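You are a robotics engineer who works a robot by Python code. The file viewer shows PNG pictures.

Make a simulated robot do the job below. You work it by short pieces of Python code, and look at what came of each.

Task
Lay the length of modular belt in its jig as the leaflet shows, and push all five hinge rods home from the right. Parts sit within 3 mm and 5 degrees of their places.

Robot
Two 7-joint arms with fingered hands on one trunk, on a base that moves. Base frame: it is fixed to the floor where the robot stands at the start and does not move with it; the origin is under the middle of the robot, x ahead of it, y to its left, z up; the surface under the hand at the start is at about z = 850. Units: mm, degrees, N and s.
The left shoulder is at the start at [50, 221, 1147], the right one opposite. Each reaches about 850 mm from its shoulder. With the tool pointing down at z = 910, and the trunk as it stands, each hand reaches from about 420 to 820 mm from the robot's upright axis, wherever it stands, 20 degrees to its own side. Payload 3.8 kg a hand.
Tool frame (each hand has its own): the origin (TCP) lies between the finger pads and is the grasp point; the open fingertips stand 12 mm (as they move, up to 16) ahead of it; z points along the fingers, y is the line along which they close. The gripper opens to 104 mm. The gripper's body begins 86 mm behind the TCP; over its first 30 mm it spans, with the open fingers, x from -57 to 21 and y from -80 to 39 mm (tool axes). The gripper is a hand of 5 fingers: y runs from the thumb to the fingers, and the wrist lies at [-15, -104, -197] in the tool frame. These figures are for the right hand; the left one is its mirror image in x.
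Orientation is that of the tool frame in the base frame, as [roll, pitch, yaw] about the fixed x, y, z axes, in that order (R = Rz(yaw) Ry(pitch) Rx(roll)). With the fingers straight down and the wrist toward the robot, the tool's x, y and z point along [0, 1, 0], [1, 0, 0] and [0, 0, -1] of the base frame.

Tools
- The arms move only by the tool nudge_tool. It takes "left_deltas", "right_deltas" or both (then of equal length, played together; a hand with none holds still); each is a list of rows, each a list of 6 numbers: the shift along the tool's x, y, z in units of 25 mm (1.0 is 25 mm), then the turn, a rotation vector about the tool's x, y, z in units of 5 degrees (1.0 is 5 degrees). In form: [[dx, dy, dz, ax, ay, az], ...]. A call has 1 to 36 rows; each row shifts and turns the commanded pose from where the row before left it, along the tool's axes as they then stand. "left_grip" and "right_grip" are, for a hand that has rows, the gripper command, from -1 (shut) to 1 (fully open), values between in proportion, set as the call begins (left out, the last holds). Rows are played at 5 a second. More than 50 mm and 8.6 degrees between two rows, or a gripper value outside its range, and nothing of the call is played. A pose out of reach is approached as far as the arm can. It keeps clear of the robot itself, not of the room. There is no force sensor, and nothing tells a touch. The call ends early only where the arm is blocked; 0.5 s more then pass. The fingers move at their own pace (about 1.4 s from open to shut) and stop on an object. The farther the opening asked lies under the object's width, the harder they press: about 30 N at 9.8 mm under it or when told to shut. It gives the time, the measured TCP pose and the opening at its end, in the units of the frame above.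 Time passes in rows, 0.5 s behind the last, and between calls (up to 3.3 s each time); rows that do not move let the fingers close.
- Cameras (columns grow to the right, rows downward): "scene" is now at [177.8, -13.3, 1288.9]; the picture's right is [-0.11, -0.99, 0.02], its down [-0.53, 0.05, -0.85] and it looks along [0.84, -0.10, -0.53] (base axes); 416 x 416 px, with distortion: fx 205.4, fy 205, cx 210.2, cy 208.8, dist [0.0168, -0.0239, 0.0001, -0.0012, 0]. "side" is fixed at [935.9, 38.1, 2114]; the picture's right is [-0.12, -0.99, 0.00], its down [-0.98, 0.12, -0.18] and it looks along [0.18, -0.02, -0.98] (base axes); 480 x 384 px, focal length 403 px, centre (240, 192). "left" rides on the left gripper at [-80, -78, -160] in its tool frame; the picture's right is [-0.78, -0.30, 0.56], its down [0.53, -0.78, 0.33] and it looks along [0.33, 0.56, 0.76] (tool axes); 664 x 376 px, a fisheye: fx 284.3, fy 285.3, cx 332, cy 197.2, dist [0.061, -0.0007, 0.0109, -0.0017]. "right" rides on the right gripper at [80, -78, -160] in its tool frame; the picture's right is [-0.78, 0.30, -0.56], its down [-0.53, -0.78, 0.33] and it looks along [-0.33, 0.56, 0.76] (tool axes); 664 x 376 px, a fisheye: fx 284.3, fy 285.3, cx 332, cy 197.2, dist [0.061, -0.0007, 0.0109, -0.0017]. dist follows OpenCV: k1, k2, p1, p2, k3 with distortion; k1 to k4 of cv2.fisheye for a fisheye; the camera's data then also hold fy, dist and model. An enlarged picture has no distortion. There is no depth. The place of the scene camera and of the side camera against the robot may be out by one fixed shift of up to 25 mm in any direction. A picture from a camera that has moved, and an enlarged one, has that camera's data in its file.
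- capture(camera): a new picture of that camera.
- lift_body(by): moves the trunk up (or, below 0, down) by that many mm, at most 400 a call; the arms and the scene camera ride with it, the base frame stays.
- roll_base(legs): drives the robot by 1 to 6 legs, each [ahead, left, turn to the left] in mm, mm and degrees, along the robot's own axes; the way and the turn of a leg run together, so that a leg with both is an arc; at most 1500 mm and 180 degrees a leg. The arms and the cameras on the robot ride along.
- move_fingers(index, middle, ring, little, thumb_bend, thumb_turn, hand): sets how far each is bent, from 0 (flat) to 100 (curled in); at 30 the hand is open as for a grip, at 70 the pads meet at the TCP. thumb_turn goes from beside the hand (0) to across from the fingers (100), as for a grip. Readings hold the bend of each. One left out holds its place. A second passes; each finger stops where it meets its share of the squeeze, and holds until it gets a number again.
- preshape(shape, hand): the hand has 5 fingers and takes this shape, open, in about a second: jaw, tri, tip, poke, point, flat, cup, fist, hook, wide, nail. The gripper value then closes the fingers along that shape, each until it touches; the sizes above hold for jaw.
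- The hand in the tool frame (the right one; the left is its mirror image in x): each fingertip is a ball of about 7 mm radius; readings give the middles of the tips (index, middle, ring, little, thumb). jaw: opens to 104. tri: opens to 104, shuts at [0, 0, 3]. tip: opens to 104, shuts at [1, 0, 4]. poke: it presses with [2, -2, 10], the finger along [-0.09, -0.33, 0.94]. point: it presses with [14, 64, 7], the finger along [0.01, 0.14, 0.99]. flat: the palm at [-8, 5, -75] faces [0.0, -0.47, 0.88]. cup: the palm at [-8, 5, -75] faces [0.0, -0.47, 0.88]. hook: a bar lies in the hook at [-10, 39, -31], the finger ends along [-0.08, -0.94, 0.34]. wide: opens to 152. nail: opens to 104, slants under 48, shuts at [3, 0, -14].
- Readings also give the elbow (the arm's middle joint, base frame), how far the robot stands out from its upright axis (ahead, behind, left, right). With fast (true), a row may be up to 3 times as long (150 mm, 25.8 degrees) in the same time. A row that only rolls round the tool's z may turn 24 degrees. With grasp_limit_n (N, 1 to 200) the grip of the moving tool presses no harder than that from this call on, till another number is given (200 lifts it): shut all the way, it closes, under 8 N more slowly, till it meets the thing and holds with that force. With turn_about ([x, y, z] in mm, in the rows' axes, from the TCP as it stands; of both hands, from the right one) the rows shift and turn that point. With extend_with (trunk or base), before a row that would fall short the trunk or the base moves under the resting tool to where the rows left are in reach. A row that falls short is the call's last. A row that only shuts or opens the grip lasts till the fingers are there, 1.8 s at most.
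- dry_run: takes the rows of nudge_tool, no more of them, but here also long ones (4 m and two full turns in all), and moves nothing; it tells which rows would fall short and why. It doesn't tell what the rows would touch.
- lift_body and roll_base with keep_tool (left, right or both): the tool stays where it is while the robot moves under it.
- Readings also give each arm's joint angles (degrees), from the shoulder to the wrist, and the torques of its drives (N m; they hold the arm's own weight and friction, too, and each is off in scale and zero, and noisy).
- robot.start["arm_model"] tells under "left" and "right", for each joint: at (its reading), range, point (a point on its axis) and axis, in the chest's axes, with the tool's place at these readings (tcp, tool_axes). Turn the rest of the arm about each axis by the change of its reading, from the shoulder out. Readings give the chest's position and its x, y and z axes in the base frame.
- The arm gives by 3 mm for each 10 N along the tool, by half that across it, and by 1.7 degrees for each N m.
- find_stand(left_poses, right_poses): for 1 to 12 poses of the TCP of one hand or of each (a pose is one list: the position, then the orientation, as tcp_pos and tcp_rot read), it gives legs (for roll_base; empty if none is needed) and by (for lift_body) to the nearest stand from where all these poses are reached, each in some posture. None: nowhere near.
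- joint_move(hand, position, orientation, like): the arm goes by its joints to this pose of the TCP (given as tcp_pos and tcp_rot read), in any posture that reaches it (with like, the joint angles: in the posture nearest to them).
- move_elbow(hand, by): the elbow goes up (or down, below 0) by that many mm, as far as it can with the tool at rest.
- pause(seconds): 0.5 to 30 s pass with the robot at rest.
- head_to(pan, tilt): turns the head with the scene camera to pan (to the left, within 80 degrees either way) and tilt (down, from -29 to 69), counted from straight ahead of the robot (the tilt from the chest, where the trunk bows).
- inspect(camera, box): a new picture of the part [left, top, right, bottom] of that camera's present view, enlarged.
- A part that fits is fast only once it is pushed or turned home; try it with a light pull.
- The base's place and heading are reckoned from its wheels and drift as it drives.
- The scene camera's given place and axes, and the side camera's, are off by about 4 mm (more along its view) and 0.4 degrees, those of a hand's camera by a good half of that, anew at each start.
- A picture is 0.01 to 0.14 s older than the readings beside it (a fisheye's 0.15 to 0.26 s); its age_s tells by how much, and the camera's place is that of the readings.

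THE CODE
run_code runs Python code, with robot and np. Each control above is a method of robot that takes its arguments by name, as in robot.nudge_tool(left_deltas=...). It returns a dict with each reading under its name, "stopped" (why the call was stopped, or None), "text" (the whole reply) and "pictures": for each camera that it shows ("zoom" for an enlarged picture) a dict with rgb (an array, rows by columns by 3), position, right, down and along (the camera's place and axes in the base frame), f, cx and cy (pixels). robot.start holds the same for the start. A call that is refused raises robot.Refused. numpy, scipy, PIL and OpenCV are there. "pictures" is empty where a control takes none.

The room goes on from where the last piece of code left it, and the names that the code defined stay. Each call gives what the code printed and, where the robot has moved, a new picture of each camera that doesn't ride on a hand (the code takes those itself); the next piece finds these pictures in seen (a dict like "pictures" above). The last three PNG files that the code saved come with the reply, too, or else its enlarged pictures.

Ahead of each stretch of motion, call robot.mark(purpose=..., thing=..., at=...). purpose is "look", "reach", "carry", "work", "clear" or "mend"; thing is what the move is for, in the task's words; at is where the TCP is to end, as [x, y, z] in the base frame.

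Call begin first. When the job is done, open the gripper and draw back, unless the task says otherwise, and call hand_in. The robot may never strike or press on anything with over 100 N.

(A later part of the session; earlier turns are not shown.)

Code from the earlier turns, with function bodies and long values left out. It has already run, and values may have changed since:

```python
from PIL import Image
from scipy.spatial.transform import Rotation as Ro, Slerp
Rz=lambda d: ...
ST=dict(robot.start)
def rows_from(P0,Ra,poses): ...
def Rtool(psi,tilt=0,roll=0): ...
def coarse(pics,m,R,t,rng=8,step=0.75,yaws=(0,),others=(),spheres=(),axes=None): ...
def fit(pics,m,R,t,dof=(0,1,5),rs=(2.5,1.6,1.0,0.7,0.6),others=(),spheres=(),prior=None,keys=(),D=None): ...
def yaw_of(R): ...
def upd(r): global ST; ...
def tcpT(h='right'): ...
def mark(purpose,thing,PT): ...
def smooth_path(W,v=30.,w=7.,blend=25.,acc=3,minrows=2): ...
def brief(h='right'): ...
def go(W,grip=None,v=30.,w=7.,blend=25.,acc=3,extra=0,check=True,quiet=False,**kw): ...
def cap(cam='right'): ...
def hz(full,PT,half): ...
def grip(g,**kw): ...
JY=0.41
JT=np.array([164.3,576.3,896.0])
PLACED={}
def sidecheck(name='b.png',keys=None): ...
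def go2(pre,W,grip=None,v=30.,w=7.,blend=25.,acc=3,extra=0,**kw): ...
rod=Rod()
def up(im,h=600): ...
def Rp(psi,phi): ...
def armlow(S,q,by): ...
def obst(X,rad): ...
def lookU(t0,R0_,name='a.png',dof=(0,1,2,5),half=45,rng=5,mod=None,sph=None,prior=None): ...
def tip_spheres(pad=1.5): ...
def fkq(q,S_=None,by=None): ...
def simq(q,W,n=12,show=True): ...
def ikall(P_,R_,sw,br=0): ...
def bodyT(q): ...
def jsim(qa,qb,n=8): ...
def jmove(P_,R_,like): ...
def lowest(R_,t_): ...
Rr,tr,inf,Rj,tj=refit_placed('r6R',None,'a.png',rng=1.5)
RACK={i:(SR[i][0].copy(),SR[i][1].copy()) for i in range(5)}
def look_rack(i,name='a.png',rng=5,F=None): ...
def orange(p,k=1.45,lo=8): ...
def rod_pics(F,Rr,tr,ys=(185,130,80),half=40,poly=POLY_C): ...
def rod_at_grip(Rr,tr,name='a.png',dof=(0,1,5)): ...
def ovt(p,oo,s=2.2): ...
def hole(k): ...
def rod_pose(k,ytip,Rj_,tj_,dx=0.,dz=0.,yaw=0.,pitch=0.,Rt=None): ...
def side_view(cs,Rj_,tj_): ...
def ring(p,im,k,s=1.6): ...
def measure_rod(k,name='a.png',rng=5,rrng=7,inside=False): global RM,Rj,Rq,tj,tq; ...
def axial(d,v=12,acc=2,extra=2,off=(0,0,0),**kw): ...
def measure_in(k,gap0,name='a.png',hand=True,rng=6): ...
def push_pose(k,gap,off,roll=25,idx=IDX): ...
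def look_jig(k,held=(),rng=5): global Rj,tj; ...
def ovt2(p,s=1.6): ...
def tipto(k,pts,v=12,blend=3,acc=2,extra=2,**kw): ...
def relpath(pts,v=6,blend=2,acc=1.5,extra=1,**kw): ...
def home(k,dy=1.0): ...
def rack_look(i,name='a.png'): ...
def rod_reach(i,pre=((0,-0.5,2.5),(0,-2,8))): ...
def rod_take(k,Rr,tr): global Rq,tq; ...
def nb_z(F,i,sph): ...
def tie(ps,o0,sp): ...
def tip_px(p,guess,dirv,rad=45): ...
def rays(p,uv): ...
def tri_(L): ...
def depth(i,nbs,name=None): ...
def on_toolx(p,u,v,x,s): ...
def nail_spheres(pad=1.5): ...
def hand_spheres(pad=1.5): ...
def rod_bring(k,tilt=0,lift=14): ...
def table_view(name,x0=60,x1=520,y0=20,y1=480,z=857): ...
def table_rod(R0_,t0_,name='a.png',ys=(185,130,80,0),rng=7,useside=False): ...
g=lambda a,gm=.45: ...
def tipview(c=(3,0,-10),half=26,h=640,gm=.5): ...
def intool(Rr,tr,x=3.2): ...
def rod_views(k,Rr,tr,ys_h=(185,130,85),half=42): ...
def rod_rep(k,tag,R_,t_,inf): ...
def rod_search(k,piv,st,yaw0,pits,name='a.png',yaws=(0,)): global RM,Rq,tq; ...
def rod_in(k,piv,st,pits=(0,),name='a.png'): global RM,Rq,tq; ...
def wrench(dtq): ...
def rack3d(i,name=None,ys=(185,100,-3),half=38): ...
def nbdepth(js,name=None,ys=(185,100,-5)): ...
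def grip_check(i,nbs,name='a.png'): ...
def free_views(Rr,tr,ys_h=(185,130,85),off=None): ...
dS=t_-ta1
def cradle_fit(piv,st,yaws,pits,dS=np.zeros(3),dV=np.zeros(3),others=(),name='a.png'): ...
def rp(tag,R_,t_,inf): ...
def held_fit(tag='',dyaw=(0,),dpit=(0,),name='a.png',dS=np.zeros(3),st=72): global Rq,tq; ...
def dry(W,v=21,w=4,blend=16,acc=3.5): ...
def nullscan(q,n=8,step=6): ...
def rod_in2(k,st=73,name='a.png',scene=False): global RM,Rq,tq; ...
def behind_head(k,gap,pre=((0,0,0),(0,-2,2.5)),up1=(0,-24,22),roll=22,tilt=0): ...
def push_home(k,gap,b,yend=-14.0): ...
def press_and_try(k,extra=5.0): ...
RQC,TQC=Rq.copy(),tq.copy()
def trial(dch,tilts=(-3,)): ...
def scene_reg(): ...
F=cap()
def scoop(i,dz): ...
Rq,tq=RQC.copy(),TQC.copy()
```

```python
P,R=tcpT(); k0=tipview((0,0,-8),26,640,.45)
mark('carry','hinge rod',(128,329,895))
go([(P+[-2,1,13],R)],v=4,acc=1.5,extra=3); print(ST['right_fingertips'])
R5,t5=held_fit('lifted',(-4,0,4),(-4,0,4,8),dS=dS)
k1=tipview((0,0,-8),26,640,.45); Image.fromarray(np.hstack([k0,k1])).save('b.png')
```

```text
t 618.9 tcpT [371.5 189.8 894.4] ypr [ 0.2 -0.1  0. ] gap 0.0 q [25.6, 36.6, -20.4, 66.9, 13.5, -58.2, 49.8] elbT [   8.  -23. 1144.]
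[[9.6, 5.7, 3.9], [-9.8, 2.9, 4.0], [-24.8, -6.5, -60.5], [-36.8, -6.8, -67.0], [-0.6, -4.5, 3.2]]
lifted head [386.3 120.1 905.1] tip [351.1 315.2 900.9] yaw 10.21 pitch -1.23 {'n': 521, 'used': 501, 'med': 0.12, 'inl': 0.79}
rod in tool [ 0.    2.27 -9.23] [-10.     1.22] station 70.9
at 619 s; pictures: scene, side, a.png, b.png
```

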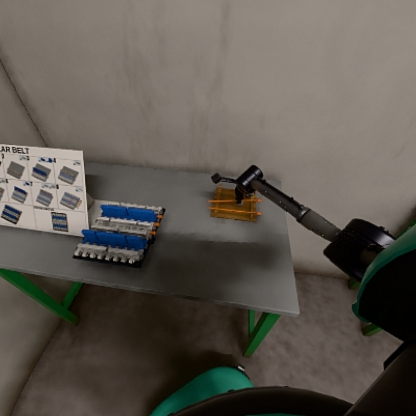

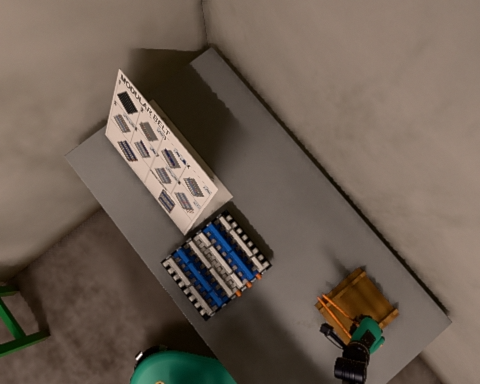

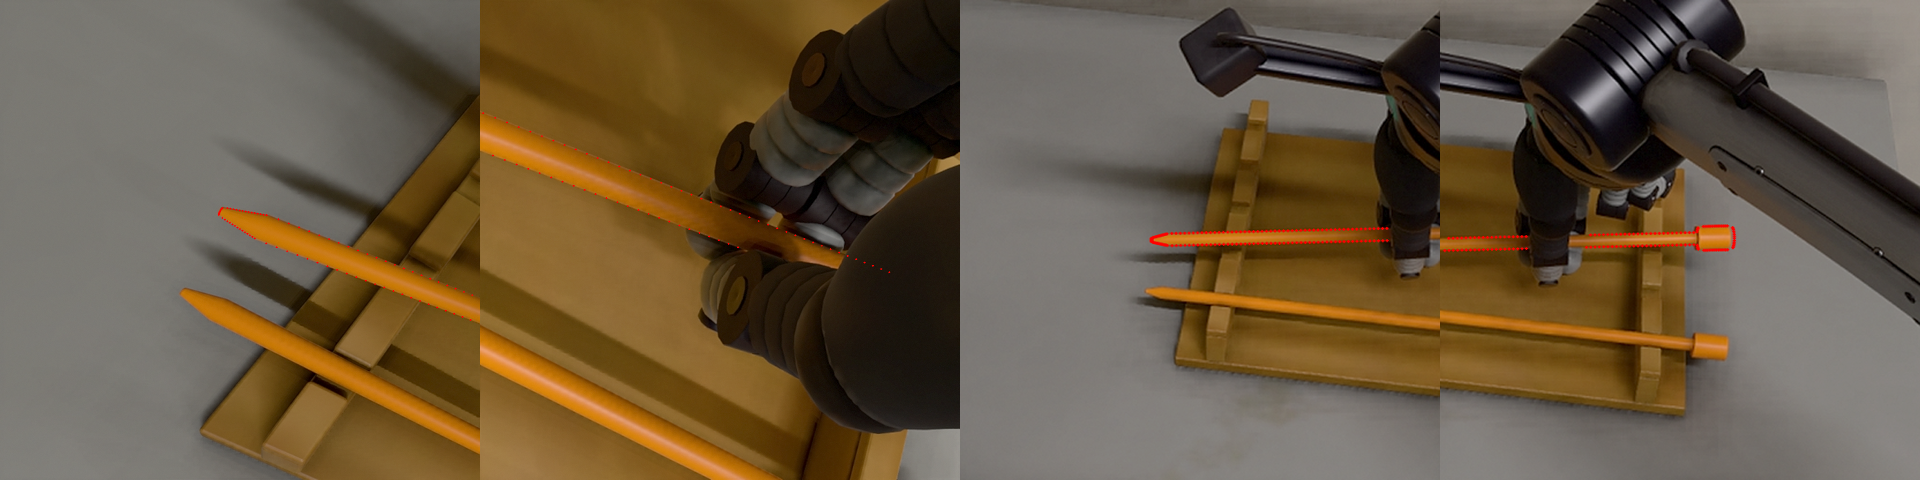

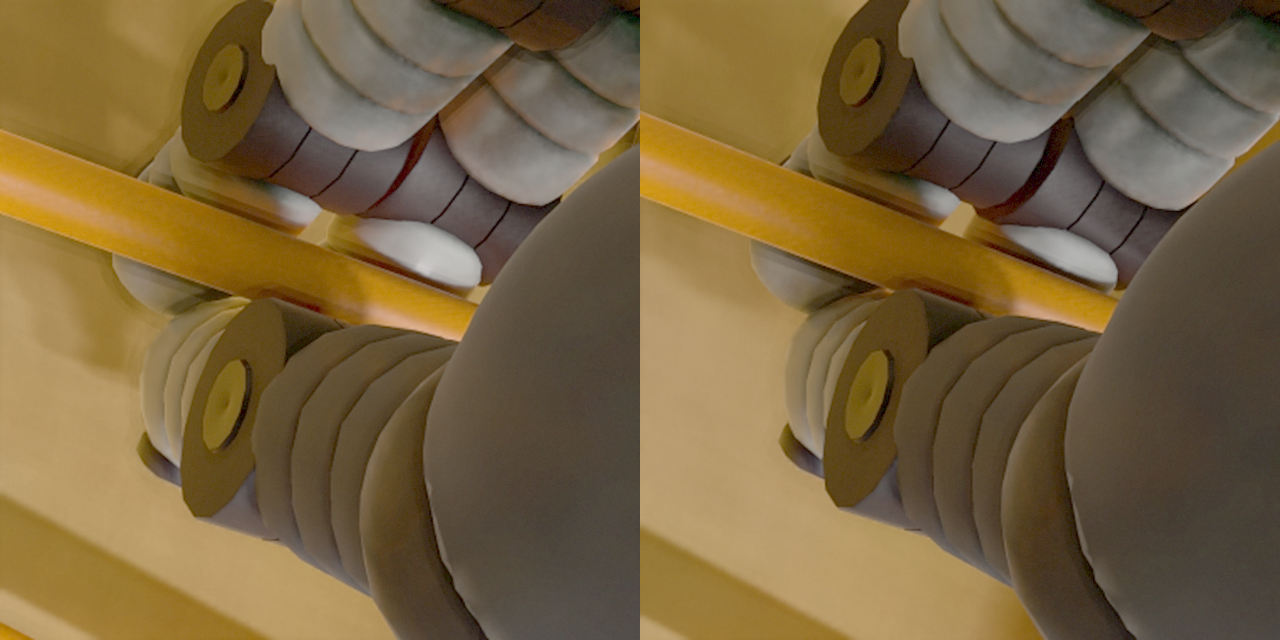

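```python
def bring(k,tilt=-2):
    P,R=tcpT(); Pp,Rp_=rod_pose(k,-119,Rz(JY),JT,dz=3,Rt=Rtool(0.4,tilt))
    sl=Slerp([0,1],Ro.from_matrix([R,Rp_]))
    W=[(P+[-40,20,12],sl(0.15).as_matrix()),(Pp+[24,-22,7],Rp_),(Pp,Rp_)]
    q=simq(np.array(ST['right_joint angles']),W+[(Pp+[0,115,-3],Rp_)])
    mark('carry','hinge rod',Pp)
    go(W,v=22,w=4,blend=16,acc=3.5,extra=3); print(ST['right_fingertips'])
    F,Cm=look_jig(k,held=[(rod,tcpT()[1]@Rq,tcpT()[1]@tq+tcpT()[0])],rng=4)
    P,R=tcpT(); piv=P+R@(tq+Rq[:,1]*72)
    return rod_search(k,piv,72,0.4,(-5,-2.5,0,3),yaws=(-3,0,3))
sidecheck(name=None,keys=[k for k in PLACED if k[1] in '123'])
R3,t3=bring(2)
k2=tipview((0,0,-8),26,640,.45); Image.fromarray(np.hstack([k1,k2])).save('b.png')
```

```text
r1L dx -0.45 dy -0.21 yaw -0.06 0.73
r1R dx -0.35 dy -0.70 yaw 0.03 0.72
r2L dx -0.38 dy 0.43 yaw 0.24 0.65
r2M dx -0.26 dy 0.19 yaw 0.48 0.7
r2R dx -0.35 dy 0.22 yaw 0.28 0.56
r3R dx -0.25 dy 1.40 yaw -0.16 0.79
r3L dx 0.19 dy 1.12 yaw -0.33 0.66
   [331. 210. 906.] [ 20.  37. -20.  79.  10. -66.  57.] E [  -6.  -36. 1132.] max step 1 min|q6| 59 max q2 37
   [150. 308. 904.] [ 12.  23. -32. 100. -13. -90.  81.] E [ -72.   -3. 1083.] max step 3 min|q6| 68 max q2 36
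   [126. 330. 897.] [ 12.  19. -35.  98. -16. -91.  83.] E [ -81.   13. 1078.] max step 0 min|q6| 90 max q2 22
   [126. 445. 894.] [ 28.   3. -40.  72. -19. -88.  86.] E [ -78.  127. 1100.] max step 3 min|q6| 88 max q2 18
t 623.0 tcpT [125.9 330.4 898.9] ypr [-9.4 -1.8  1.4] gap 0.0 q [12.2, 19.2, -34.7, 98.3, -15.7, -91.0, 82.2] elbT [ -84.   15. 1078.]
[[9.6, 5.7, 3.9], [-9.8, 2.9, 4.0], [-24.8, -6.5, -60.5], [-36.8, -6.8, -67.0], [-0.6, -4.5, 3.2]]
jig [0.65 0.08 1.43] [-0.13  0.01  0.17] 0.49 | tips from the hole [[5.4, -137.8, -8.4], [-0.6, -156.4, -9.0], [-6.4, -146.1, -8.2]]
  hand+scene: tip y -118.8 dx -1.03 dz 2.46 | yaw 1.23 pitch 0.70 0.75
  side+scene: tip y -119.0 dx -1.21 dz 2.79 | yaw 0.63 pitch -0.17 0.53
  hand+side : tip y -118.8 dx -1.18 dz 2.91 | yaw 0.65 pitch -0.38 0.79
  all three : tip y -118.9 dx -1.19 dz 3.12 | yaw 0.65 pitch -0.13 0.72
rod in tool [ 3.2   1.96 -8.15] [-10.23   0.99] station 74.1
at 623 s; pictures: scene, side, a.png, b.png
```

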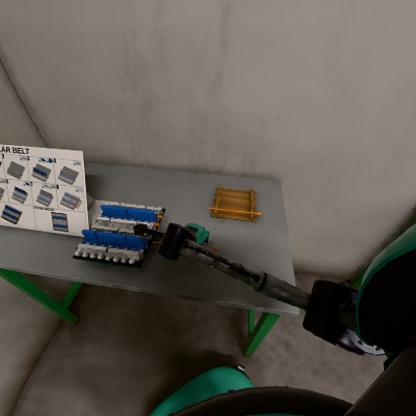

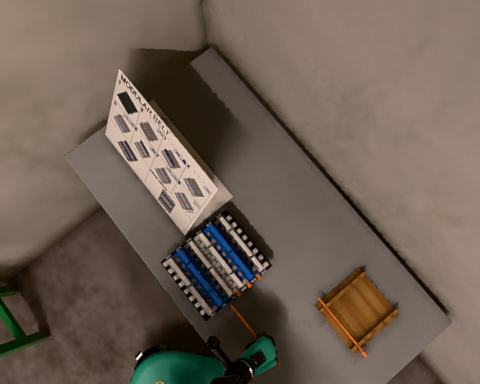

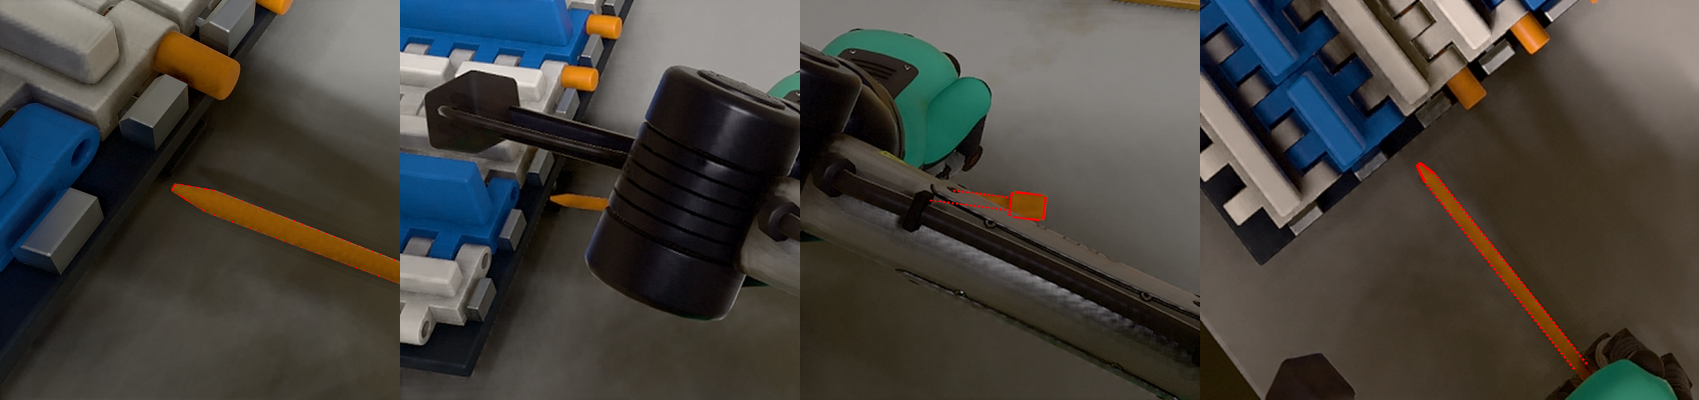

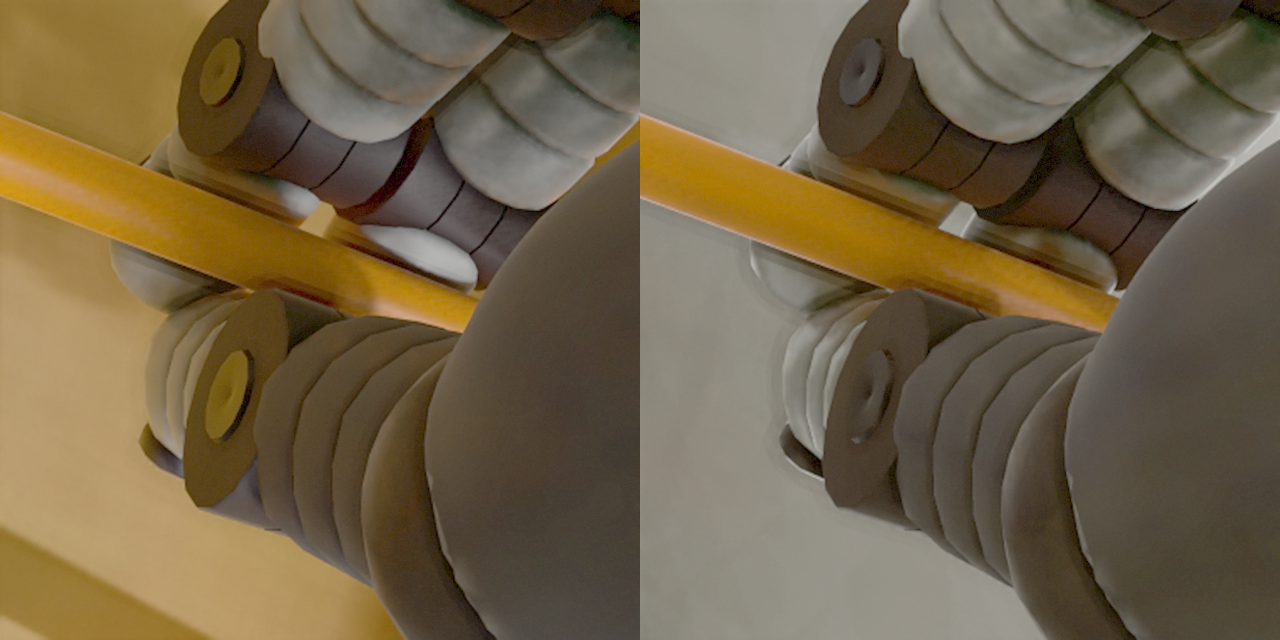

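```python
def enter(k):
    W=[rod_pose(k,y,Rj,tj,dz=-0.2) for y in (-107,-80)]
    mark('work','hinge rod',W[1][0]+[0,75,0])
    go(W,v=7,w=2,blend=2,acc=1.5,extra=3)
    F,Cm=look_jig(k,held=[(rod,tcpT()[1]@Rq,tcpT()[1]@tq+tcpT()[0])],rng=3)
    return rod_in2(k,st=72)
R3,t3=enter(2)
Image.fromarray(np.hstack([k2,tipview((0,0,-8),26,640,.45),up(g(hz(cap(),tj+Rj@(hole(2)+[0,-4,0]),26)['rgb'],.55),640)])).save('b.png')
```

```text
t 625.1 tcpT [125.3 369.9 892.4] ypr [-10.4  -1.6   1.8] gap 0.0 q [17.3, 13.1, -36.4, 89.9, -17.7, -90.5, 83.7] elbT [ -83.   57. 1079.]
jig [ 0.04  0.11 -0.52] [-0.11  0.08  0.09] 0.57 | tips from the hole [[5.7, -98.3, -13.4], [-0.7, -116.9, -14.1], [-6.3, -106.5, -13.3]]
{'tip': -79.51, 'dx': 0.79, 'dz': -1.43, 'px': 0.49, 'py': -205.8, 'pz': -1.45, 'yaw': -0.16, 'pitch': 0.01, 'gap': 178.3} 0.81
rod in tool [ 3.2   2.09 -8.33] [-10.49   1.39] station 74.1
at 625 s; pictures: scene, side, a.png, b.png
```

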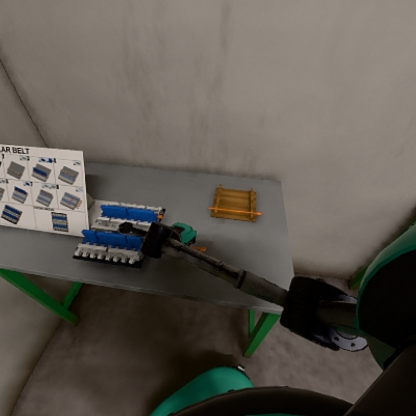

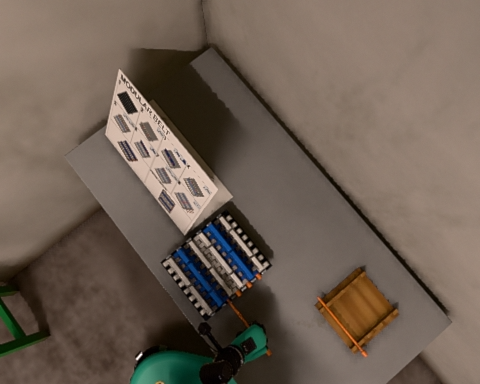

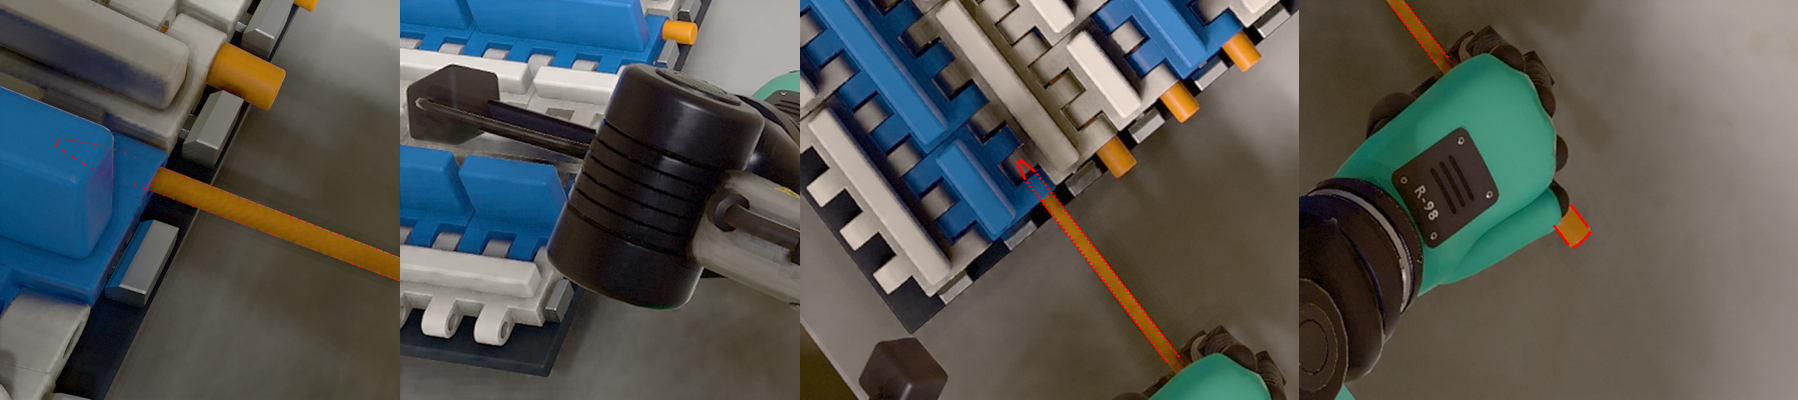

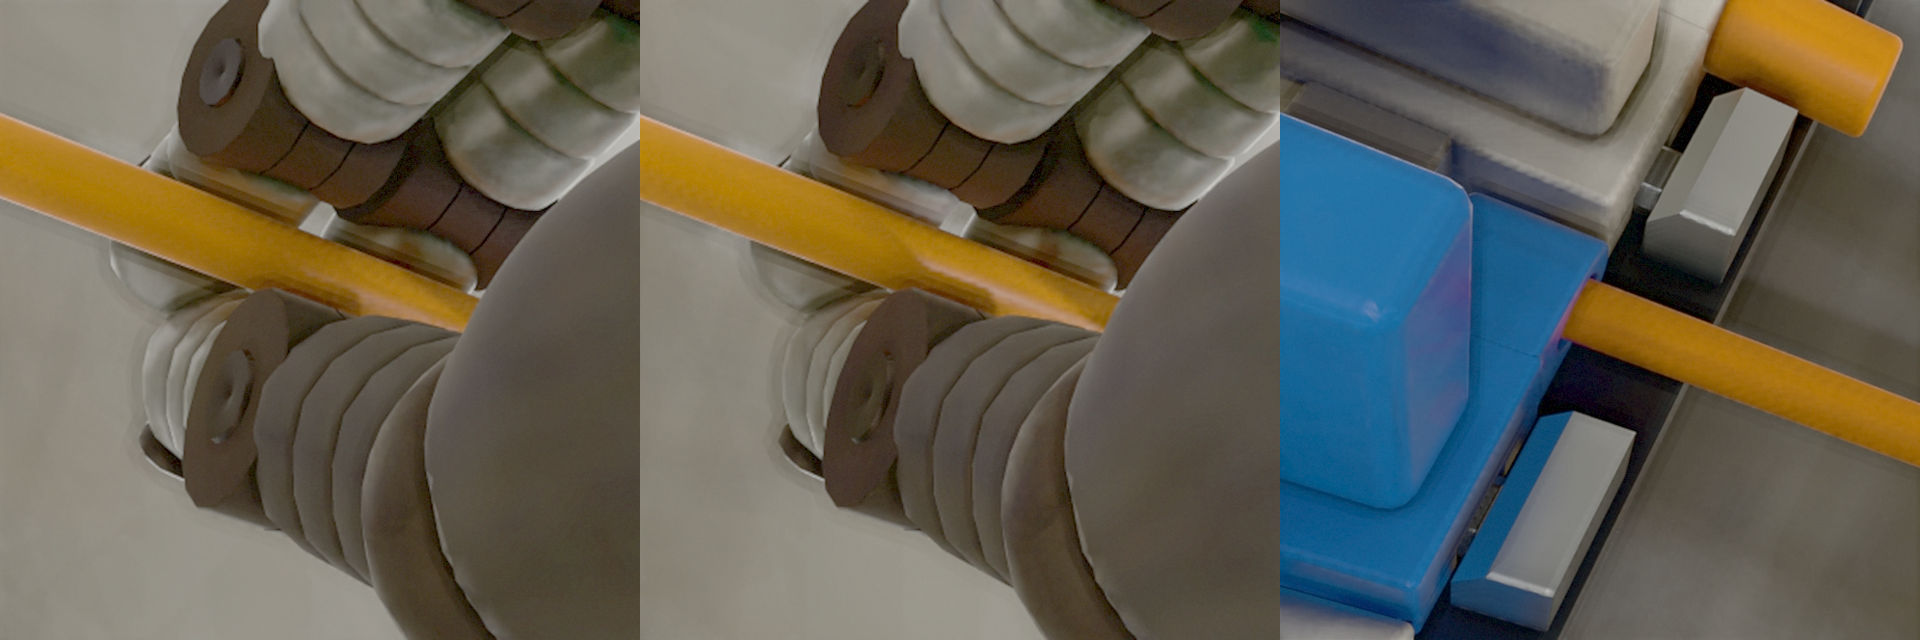

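```python
relpath([(-0.3,12,0.9),(-0.5,73,1.1)],v=10,acc=2,extra=3)
F,Cm=look_jig(2,held=[(rod,tcpT()[1]@Rq,tcpT()[1]@tq+tcpT()[0])],rng=3)
R3,t3=rod_in2(2,st=72)
Image.fromarray(np.hstack([k2,tipview((0,0,-8),26,640,.45),tipview((25,0,-8),50,640,.5)])).save('b.png')
```

```text
t 627.8 tcpT [125.  442.9 894.4] ypr [-10.4  -1.6   1.9] gap 0.0 q [28.8, 4.0, -41.2, 72.4, -17.2, -88.6, 87.5] elbT [ -72.  124. 1103.]
  tq [10.77, -5.75, 2.0, 4.92, -0.99, -0.01, 0.05] None
jig [-0.01 -0.   -0.39] [-0.1   0.09  0.1 ] 0.65 | tips from the hole [[5.8, -25.2, -11.6], [-0.5, -43.8, -12.4], [-6.1, -33.4, -11.5]]
{'tip': -6.47, 'dx': 0.29, 'dz': 0.45, 'px': 0.43, 'py': -132.77, 'pz': 0.74, 'yaw': 0.24, 'pitch': -0.5, 'gap': 105.27} 0.69
rod in tool [ 3.2   1.87 -8.77] [-10.85   1.93] station 74.1
at 628 s; pictures: scene, side, a.png, b.png
```

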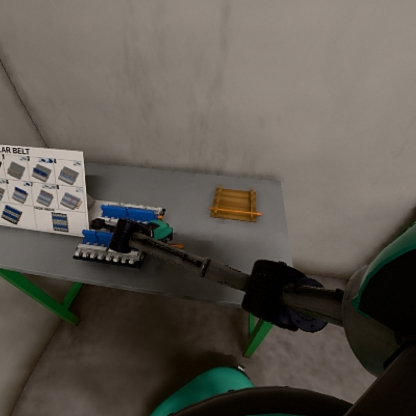

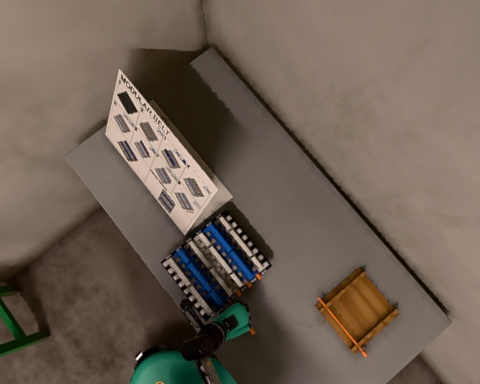

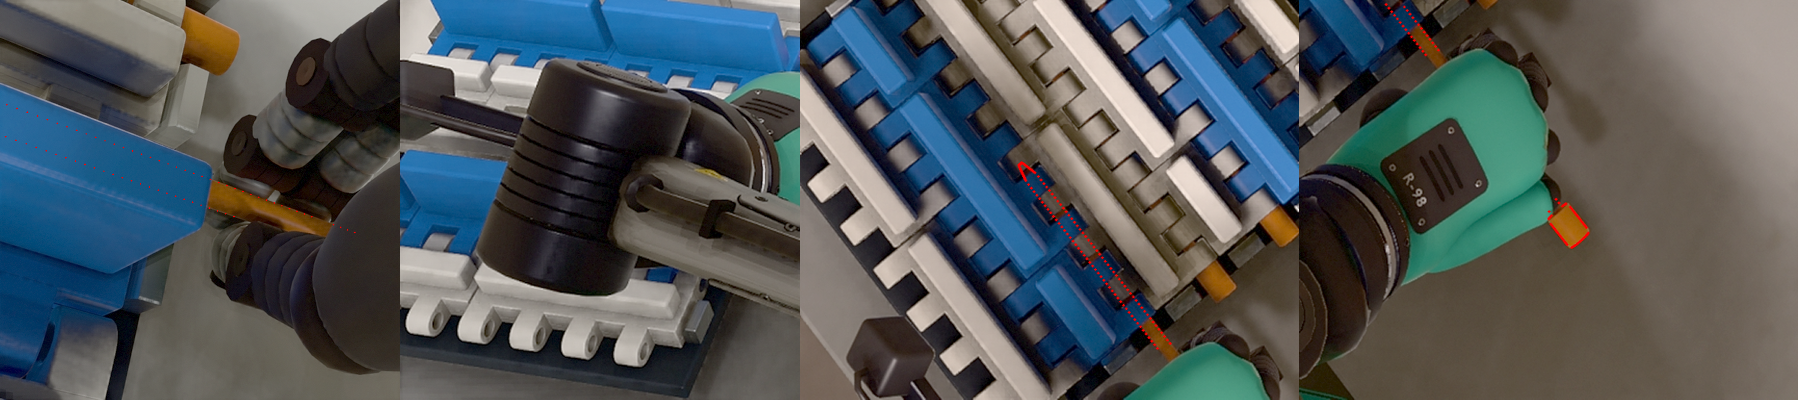

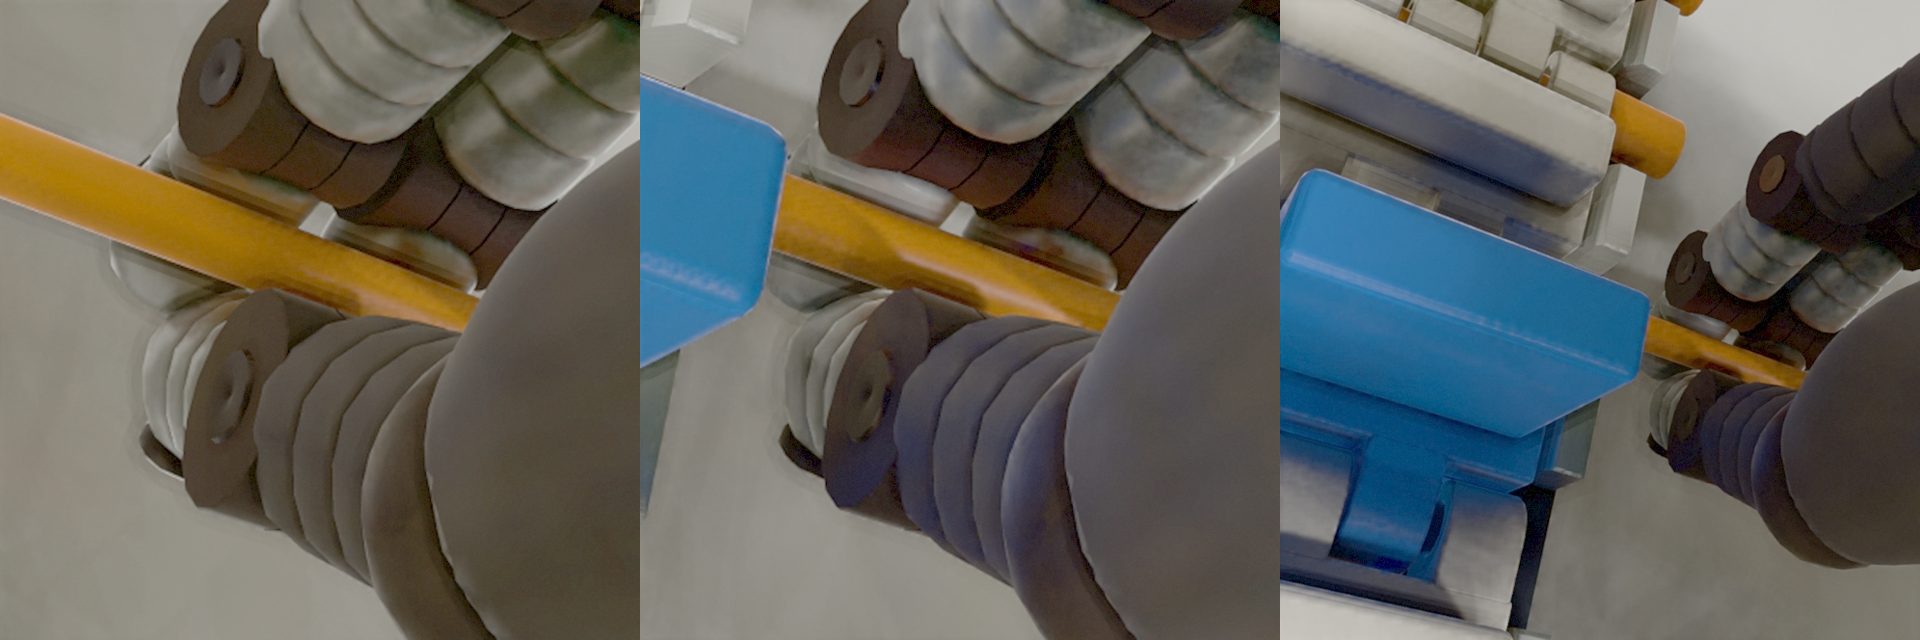

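```python
gp,b=behind_head(2,105.3)
```

```text
t 631.0 tcpT [112.  331.8 901.3] ypr [ 0.7 -0.1 21.8] gap 15.9 q [0.0, 32.1, -30.7, 110.2, -6.7, -65.5, 89.3] elbT [ -83.  -71. 1095.]
[[9.7, 15.6, 3.6], [-8.2, 15.6, 4.0], [-25.7, -6.6, -56.2], [-36.2, -7.7, -61.1], [-0.3, -15.8, 2.3]]
jig [ 0.82 -0.81 -0.35] [-0.13  0.09  0.2 ] 0.59 | tips from the hole [[-0.5, -133.4, -0.4], [-0.4, -149.9, -7.3], [-31.8, -143.4, -2.9]]
rod 2: head gap 105.12 | at the face dx 0.02 dz -1.06 | at the head dx -0.26 dz -2.95 {'n': 580, 'used': 567, 'med': 0.158, 'inl': 0.69} scene 0.56
at 631 s; pictures: scene, side, a.png, b.png
```

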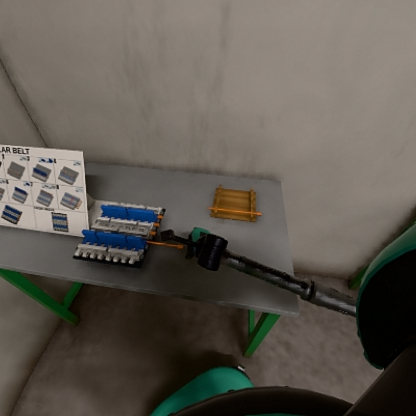

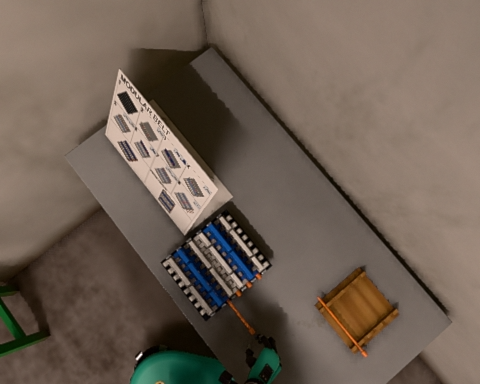

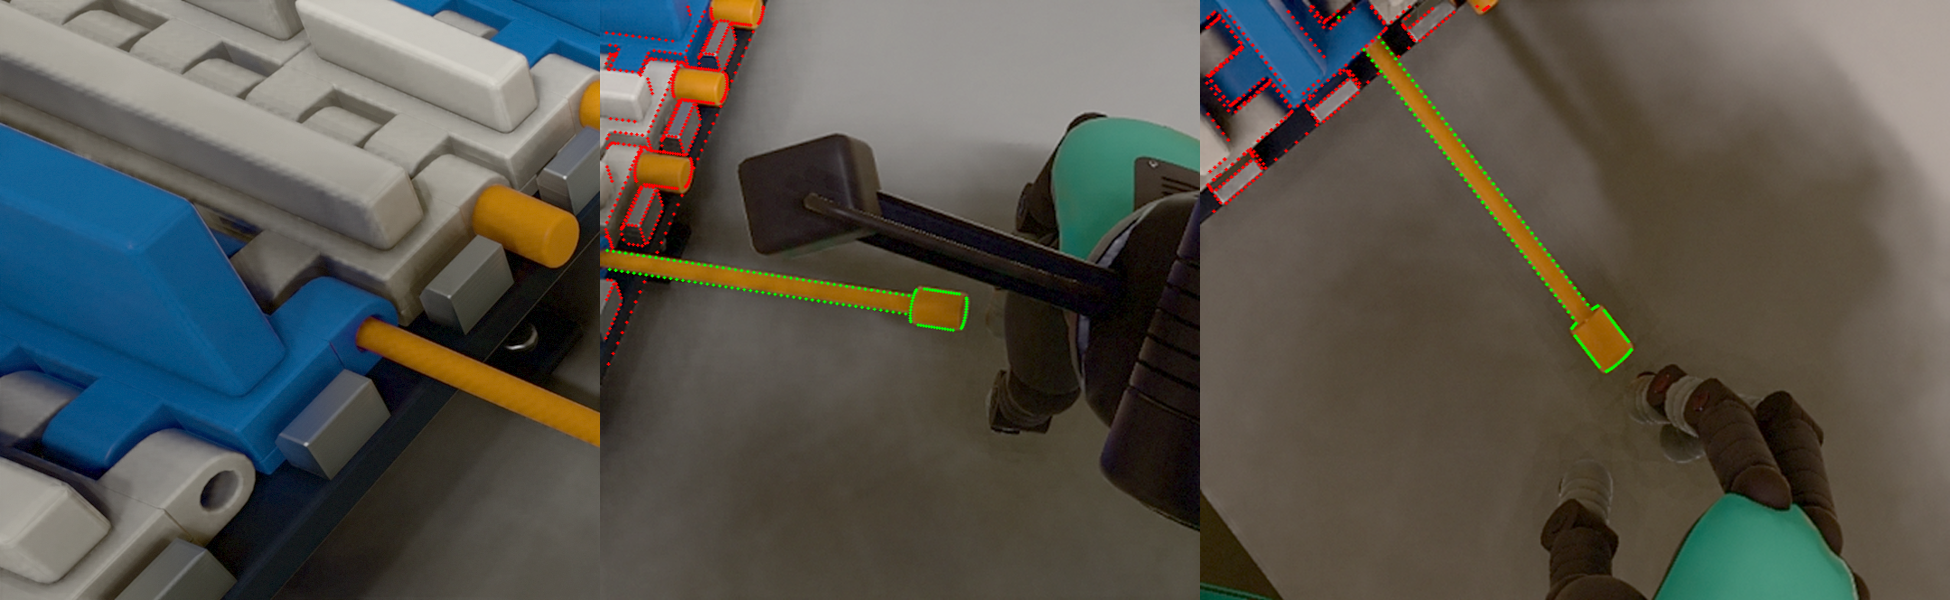

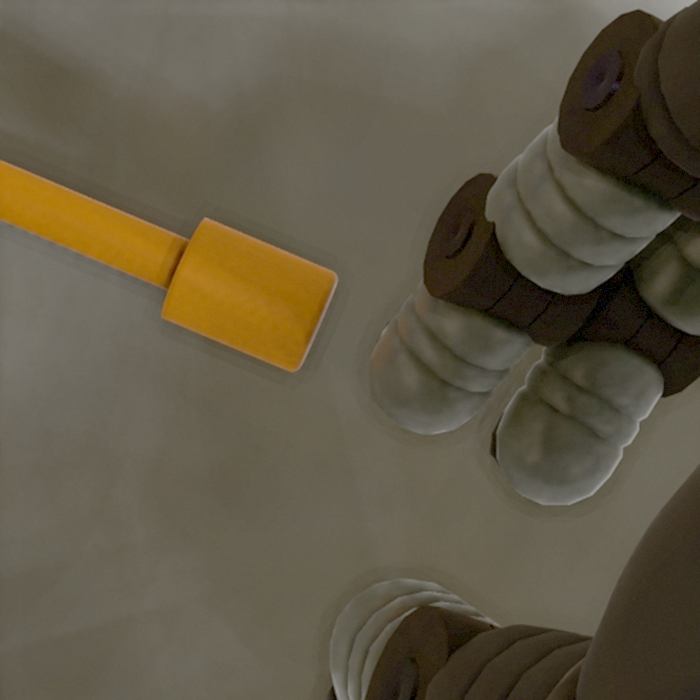

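```python
i1=push_home(2,gp,b,yend=-13.5); Image.fromarray(i1).save('a.png')
```

```text
t 634.3 tcpT [112.1 446.9 901.9] ypr [ 0.4 -0.1 21.4] gap 16.1 q [16.9, 15.3, -38.6, 90.9, -11.6, -68.8, 88.9] elbT [ -78.   44. 1084.]
[9.77, -6.04, 1.97, 6.66, -0.5, 1.17, 0.16] [8.0, 14.1, 3.5]
jig [ 0.07 -1.26 -0.75] [-0.18  0.28 -0.03] 0.62 | tips from the hole [[-0.5, -19.6, -1.0], [1.1, -34.5, -7.4], [-30.4, -27.9, -3.1]]
at 634 s; pictures: scene, side, a.png
```

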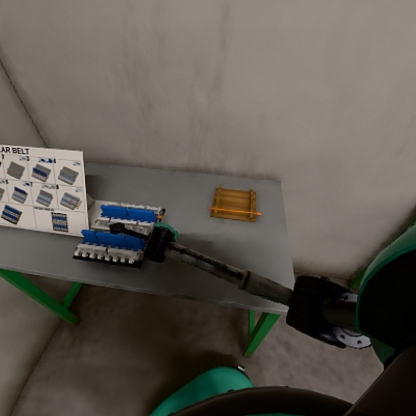

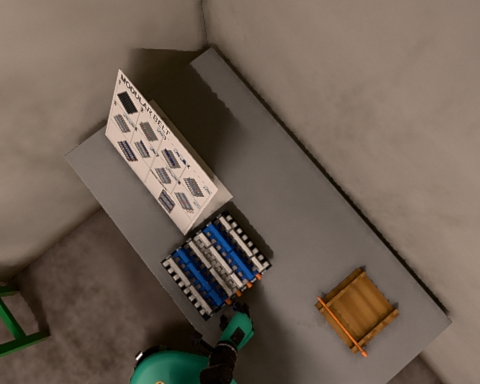

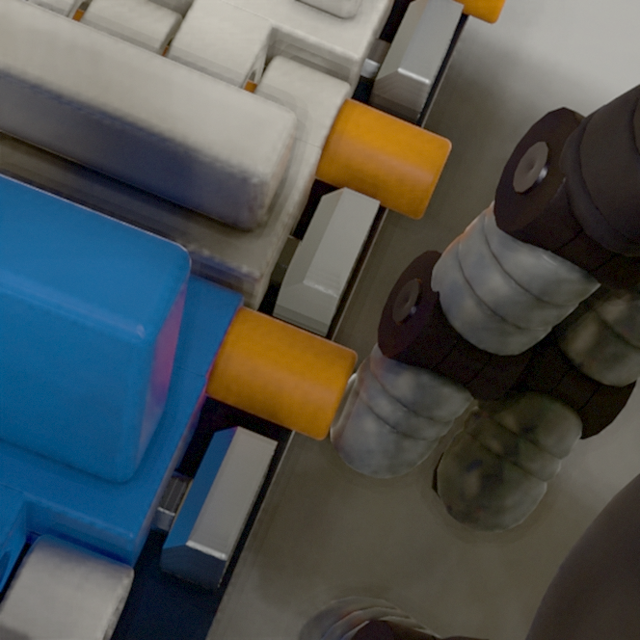

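```python
def press_and_try(k,extra=5.0,top=10.8,fwd=4.0):
    P,R=tcpT(); h=hole(k)
    ps=[(P+Rj@[0,d,0],R) for d in (extra/2,extra,extra)]
    ps+=smooth_path([ps[-1]]+[(P+Rj@np.array(q,float),R) for q in ((0,-12,0),(0,-12,16),(-0.5,fwd,16),(-0.5,fwd,top))],v=10,blend=2.5,acc=1.5)
    upd(robot.nudge_tool(right_deltas=rows_from(P,R,ps)+[[0.]*6]*2)); brief(); tA=np.array(ST['right_joint torques']); print(tA)
    F,Cm=look_jig(k,rng=4); a=up(g(hz(F,tj+Rj@(h+[10,-8,0]),40)['rgb'],.6),640)
    return a,tA
i2,tA=press_and_try(2,6.0)
Image.fromarray(np.hstack([i1,i2])).save('a.png')
```

```text
t 637.1 tcpT [110.3 454.1 916. ] ypr [ 0.5 -0.5 21.9] gap 16.6 q [17.4, 14.6, -38.0, 92.1, -11.6, -70.1, 87.9] elbT [ -77.   45. 1079.]
[ 6.67 -3.26  1.4   3.91 -0.08  0.13 -0.04]
jig [-0.76 -0.12 -0.19] [-0.19  0.12  0.13] 0.62 | tips from the hole [[-1.4, -13.5, 13.2], [0.2, -28.4, 6.7], [-31.3, -21.8, 10.9]]
at 637 s; pictures: scene, side, a.png
```

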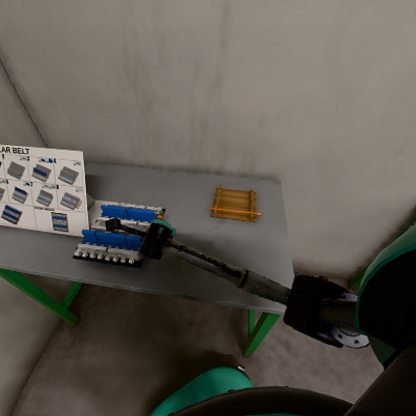

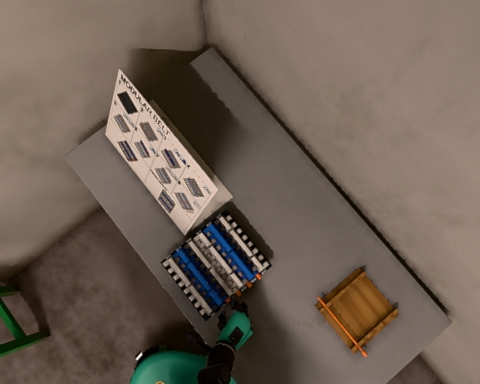

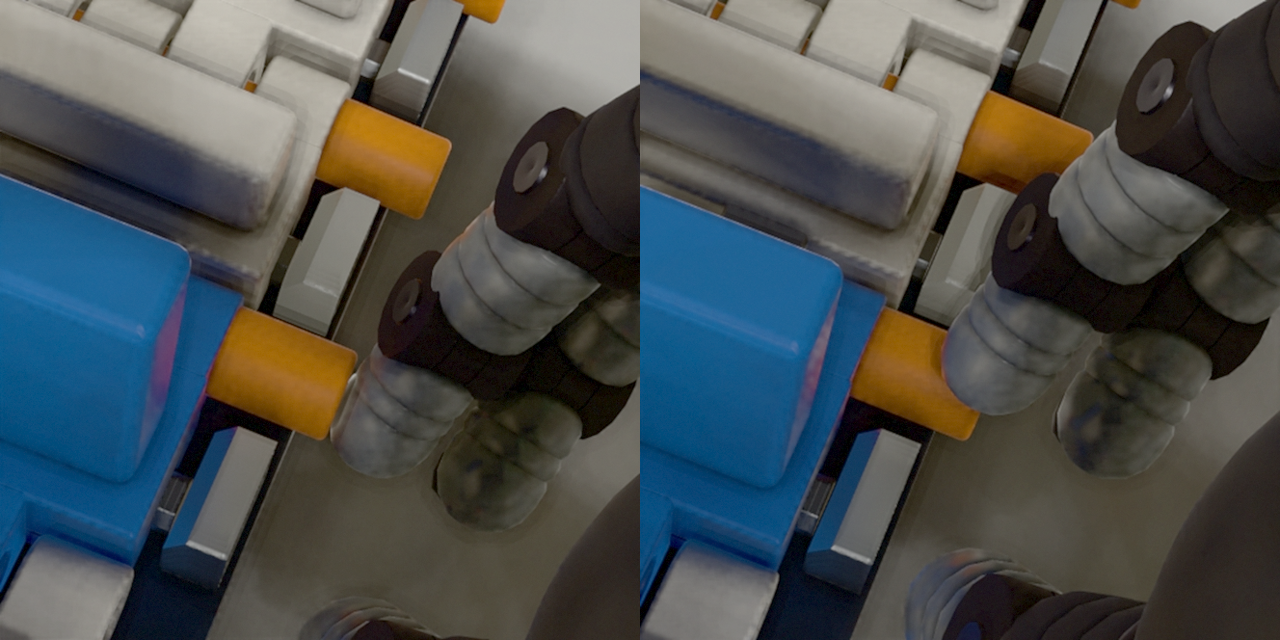

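```python
P,R=tcpT(); x=339.4; Rr_=Rtool(0.35)
upd(robot.nudge_tool(right_deltas=rows_from(P,R,[(P+Rj@[0,-d,0],R) for d in (2,4,5.5)])+[[0.]*6])); brief(); print(ST['right_joint torques'])
i3=up(g(hz(cap(),tj+Rj@(hole(2)+[10,-8,0]),40)['rgb'],.6),640)
P,R=tcpT(); mark('reach','hinge rod',(x,189,879))
go2([(0,-2,2.5)],[(P+[14,-32,16],R),(np.array([x-25,212,914.]),Rr_),(np.array([x,189.5,903.]),Rr_)],v=36,w=7.5,blend=18,acc=2.2,extra=3)
print(measure_in(2,-1.5,name='a.png')); home(2,1.2)
P,R=tcpT(); F=cap(); Ri,ti=RACK[0]; po=[orange(hz(F,ti+Ri@[0,y,0],34)) for y in (185,130,90)]
R1,t1=coarse(po,rod,Ri,ti,rng=5,step=.6,axes=np.array([[1.,0,0],[0,.6,0]])); R1,t1,info=fit(po,rod,R1,t1,dof=(0,1,5),rs=(3,2,1.4,1,.7,.5),spheres=hand_spheres(1))
print(t1.round(2),round(yaw_of(R1),2),info); RACK[0]=(R1,t1); intool(R1,t1,0); print('FK',fkq(np.array(ST['right_joint angles']))[0].round(1))
Image.fromarray(np.hstack([i3,g(up(F['rgb'],640),.7)])).save('b.png')
```

```text
t 638.2 tcpT [111.4 450.  915. ] ypr [ 0.6 -0.4 21.9] gap 16.9 q [16.8, 15.2, -37.8, 92.8, -11.3, -69.8, 87.8] elbT [ -79.   44. 1083.]
[7.47, -2.81, 2.06, 4.38, -0.38, 0.1, -0.04]
t 642.1 tcpT [339.6 187.2 901.2] ypr [ 0.4  0.5 -0.3] gap 15.2 q [20.9, 42.1, -24.1, 77.3, 16.0, -62.1, 56.5] elbT [   1.  -54. 1147.]
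rod 2: head gap -1.82 | at the face dx 0.15 dz -0.10 | at the head dx 0.15 dz -0.10 {'n': 216, 'used': 185, 'med': 0.127, 'inl': 0.62} scene 0.45
(np.float64(-1.8238017560158113), array([-38.15, -97.68,   7.  ]))
[340.24 116.61 878.43] 0.32 {'n': 217, 'used': 217, 'med': 0.056, 'inl': 1.0}
rod in tool [ 0.    0.41 22.77] [ 0.04 -0.3 ] station 70.5
FK [339.1 187.1 900.6]
at 642 s; pictures: scene, side, a.png, b.png
```

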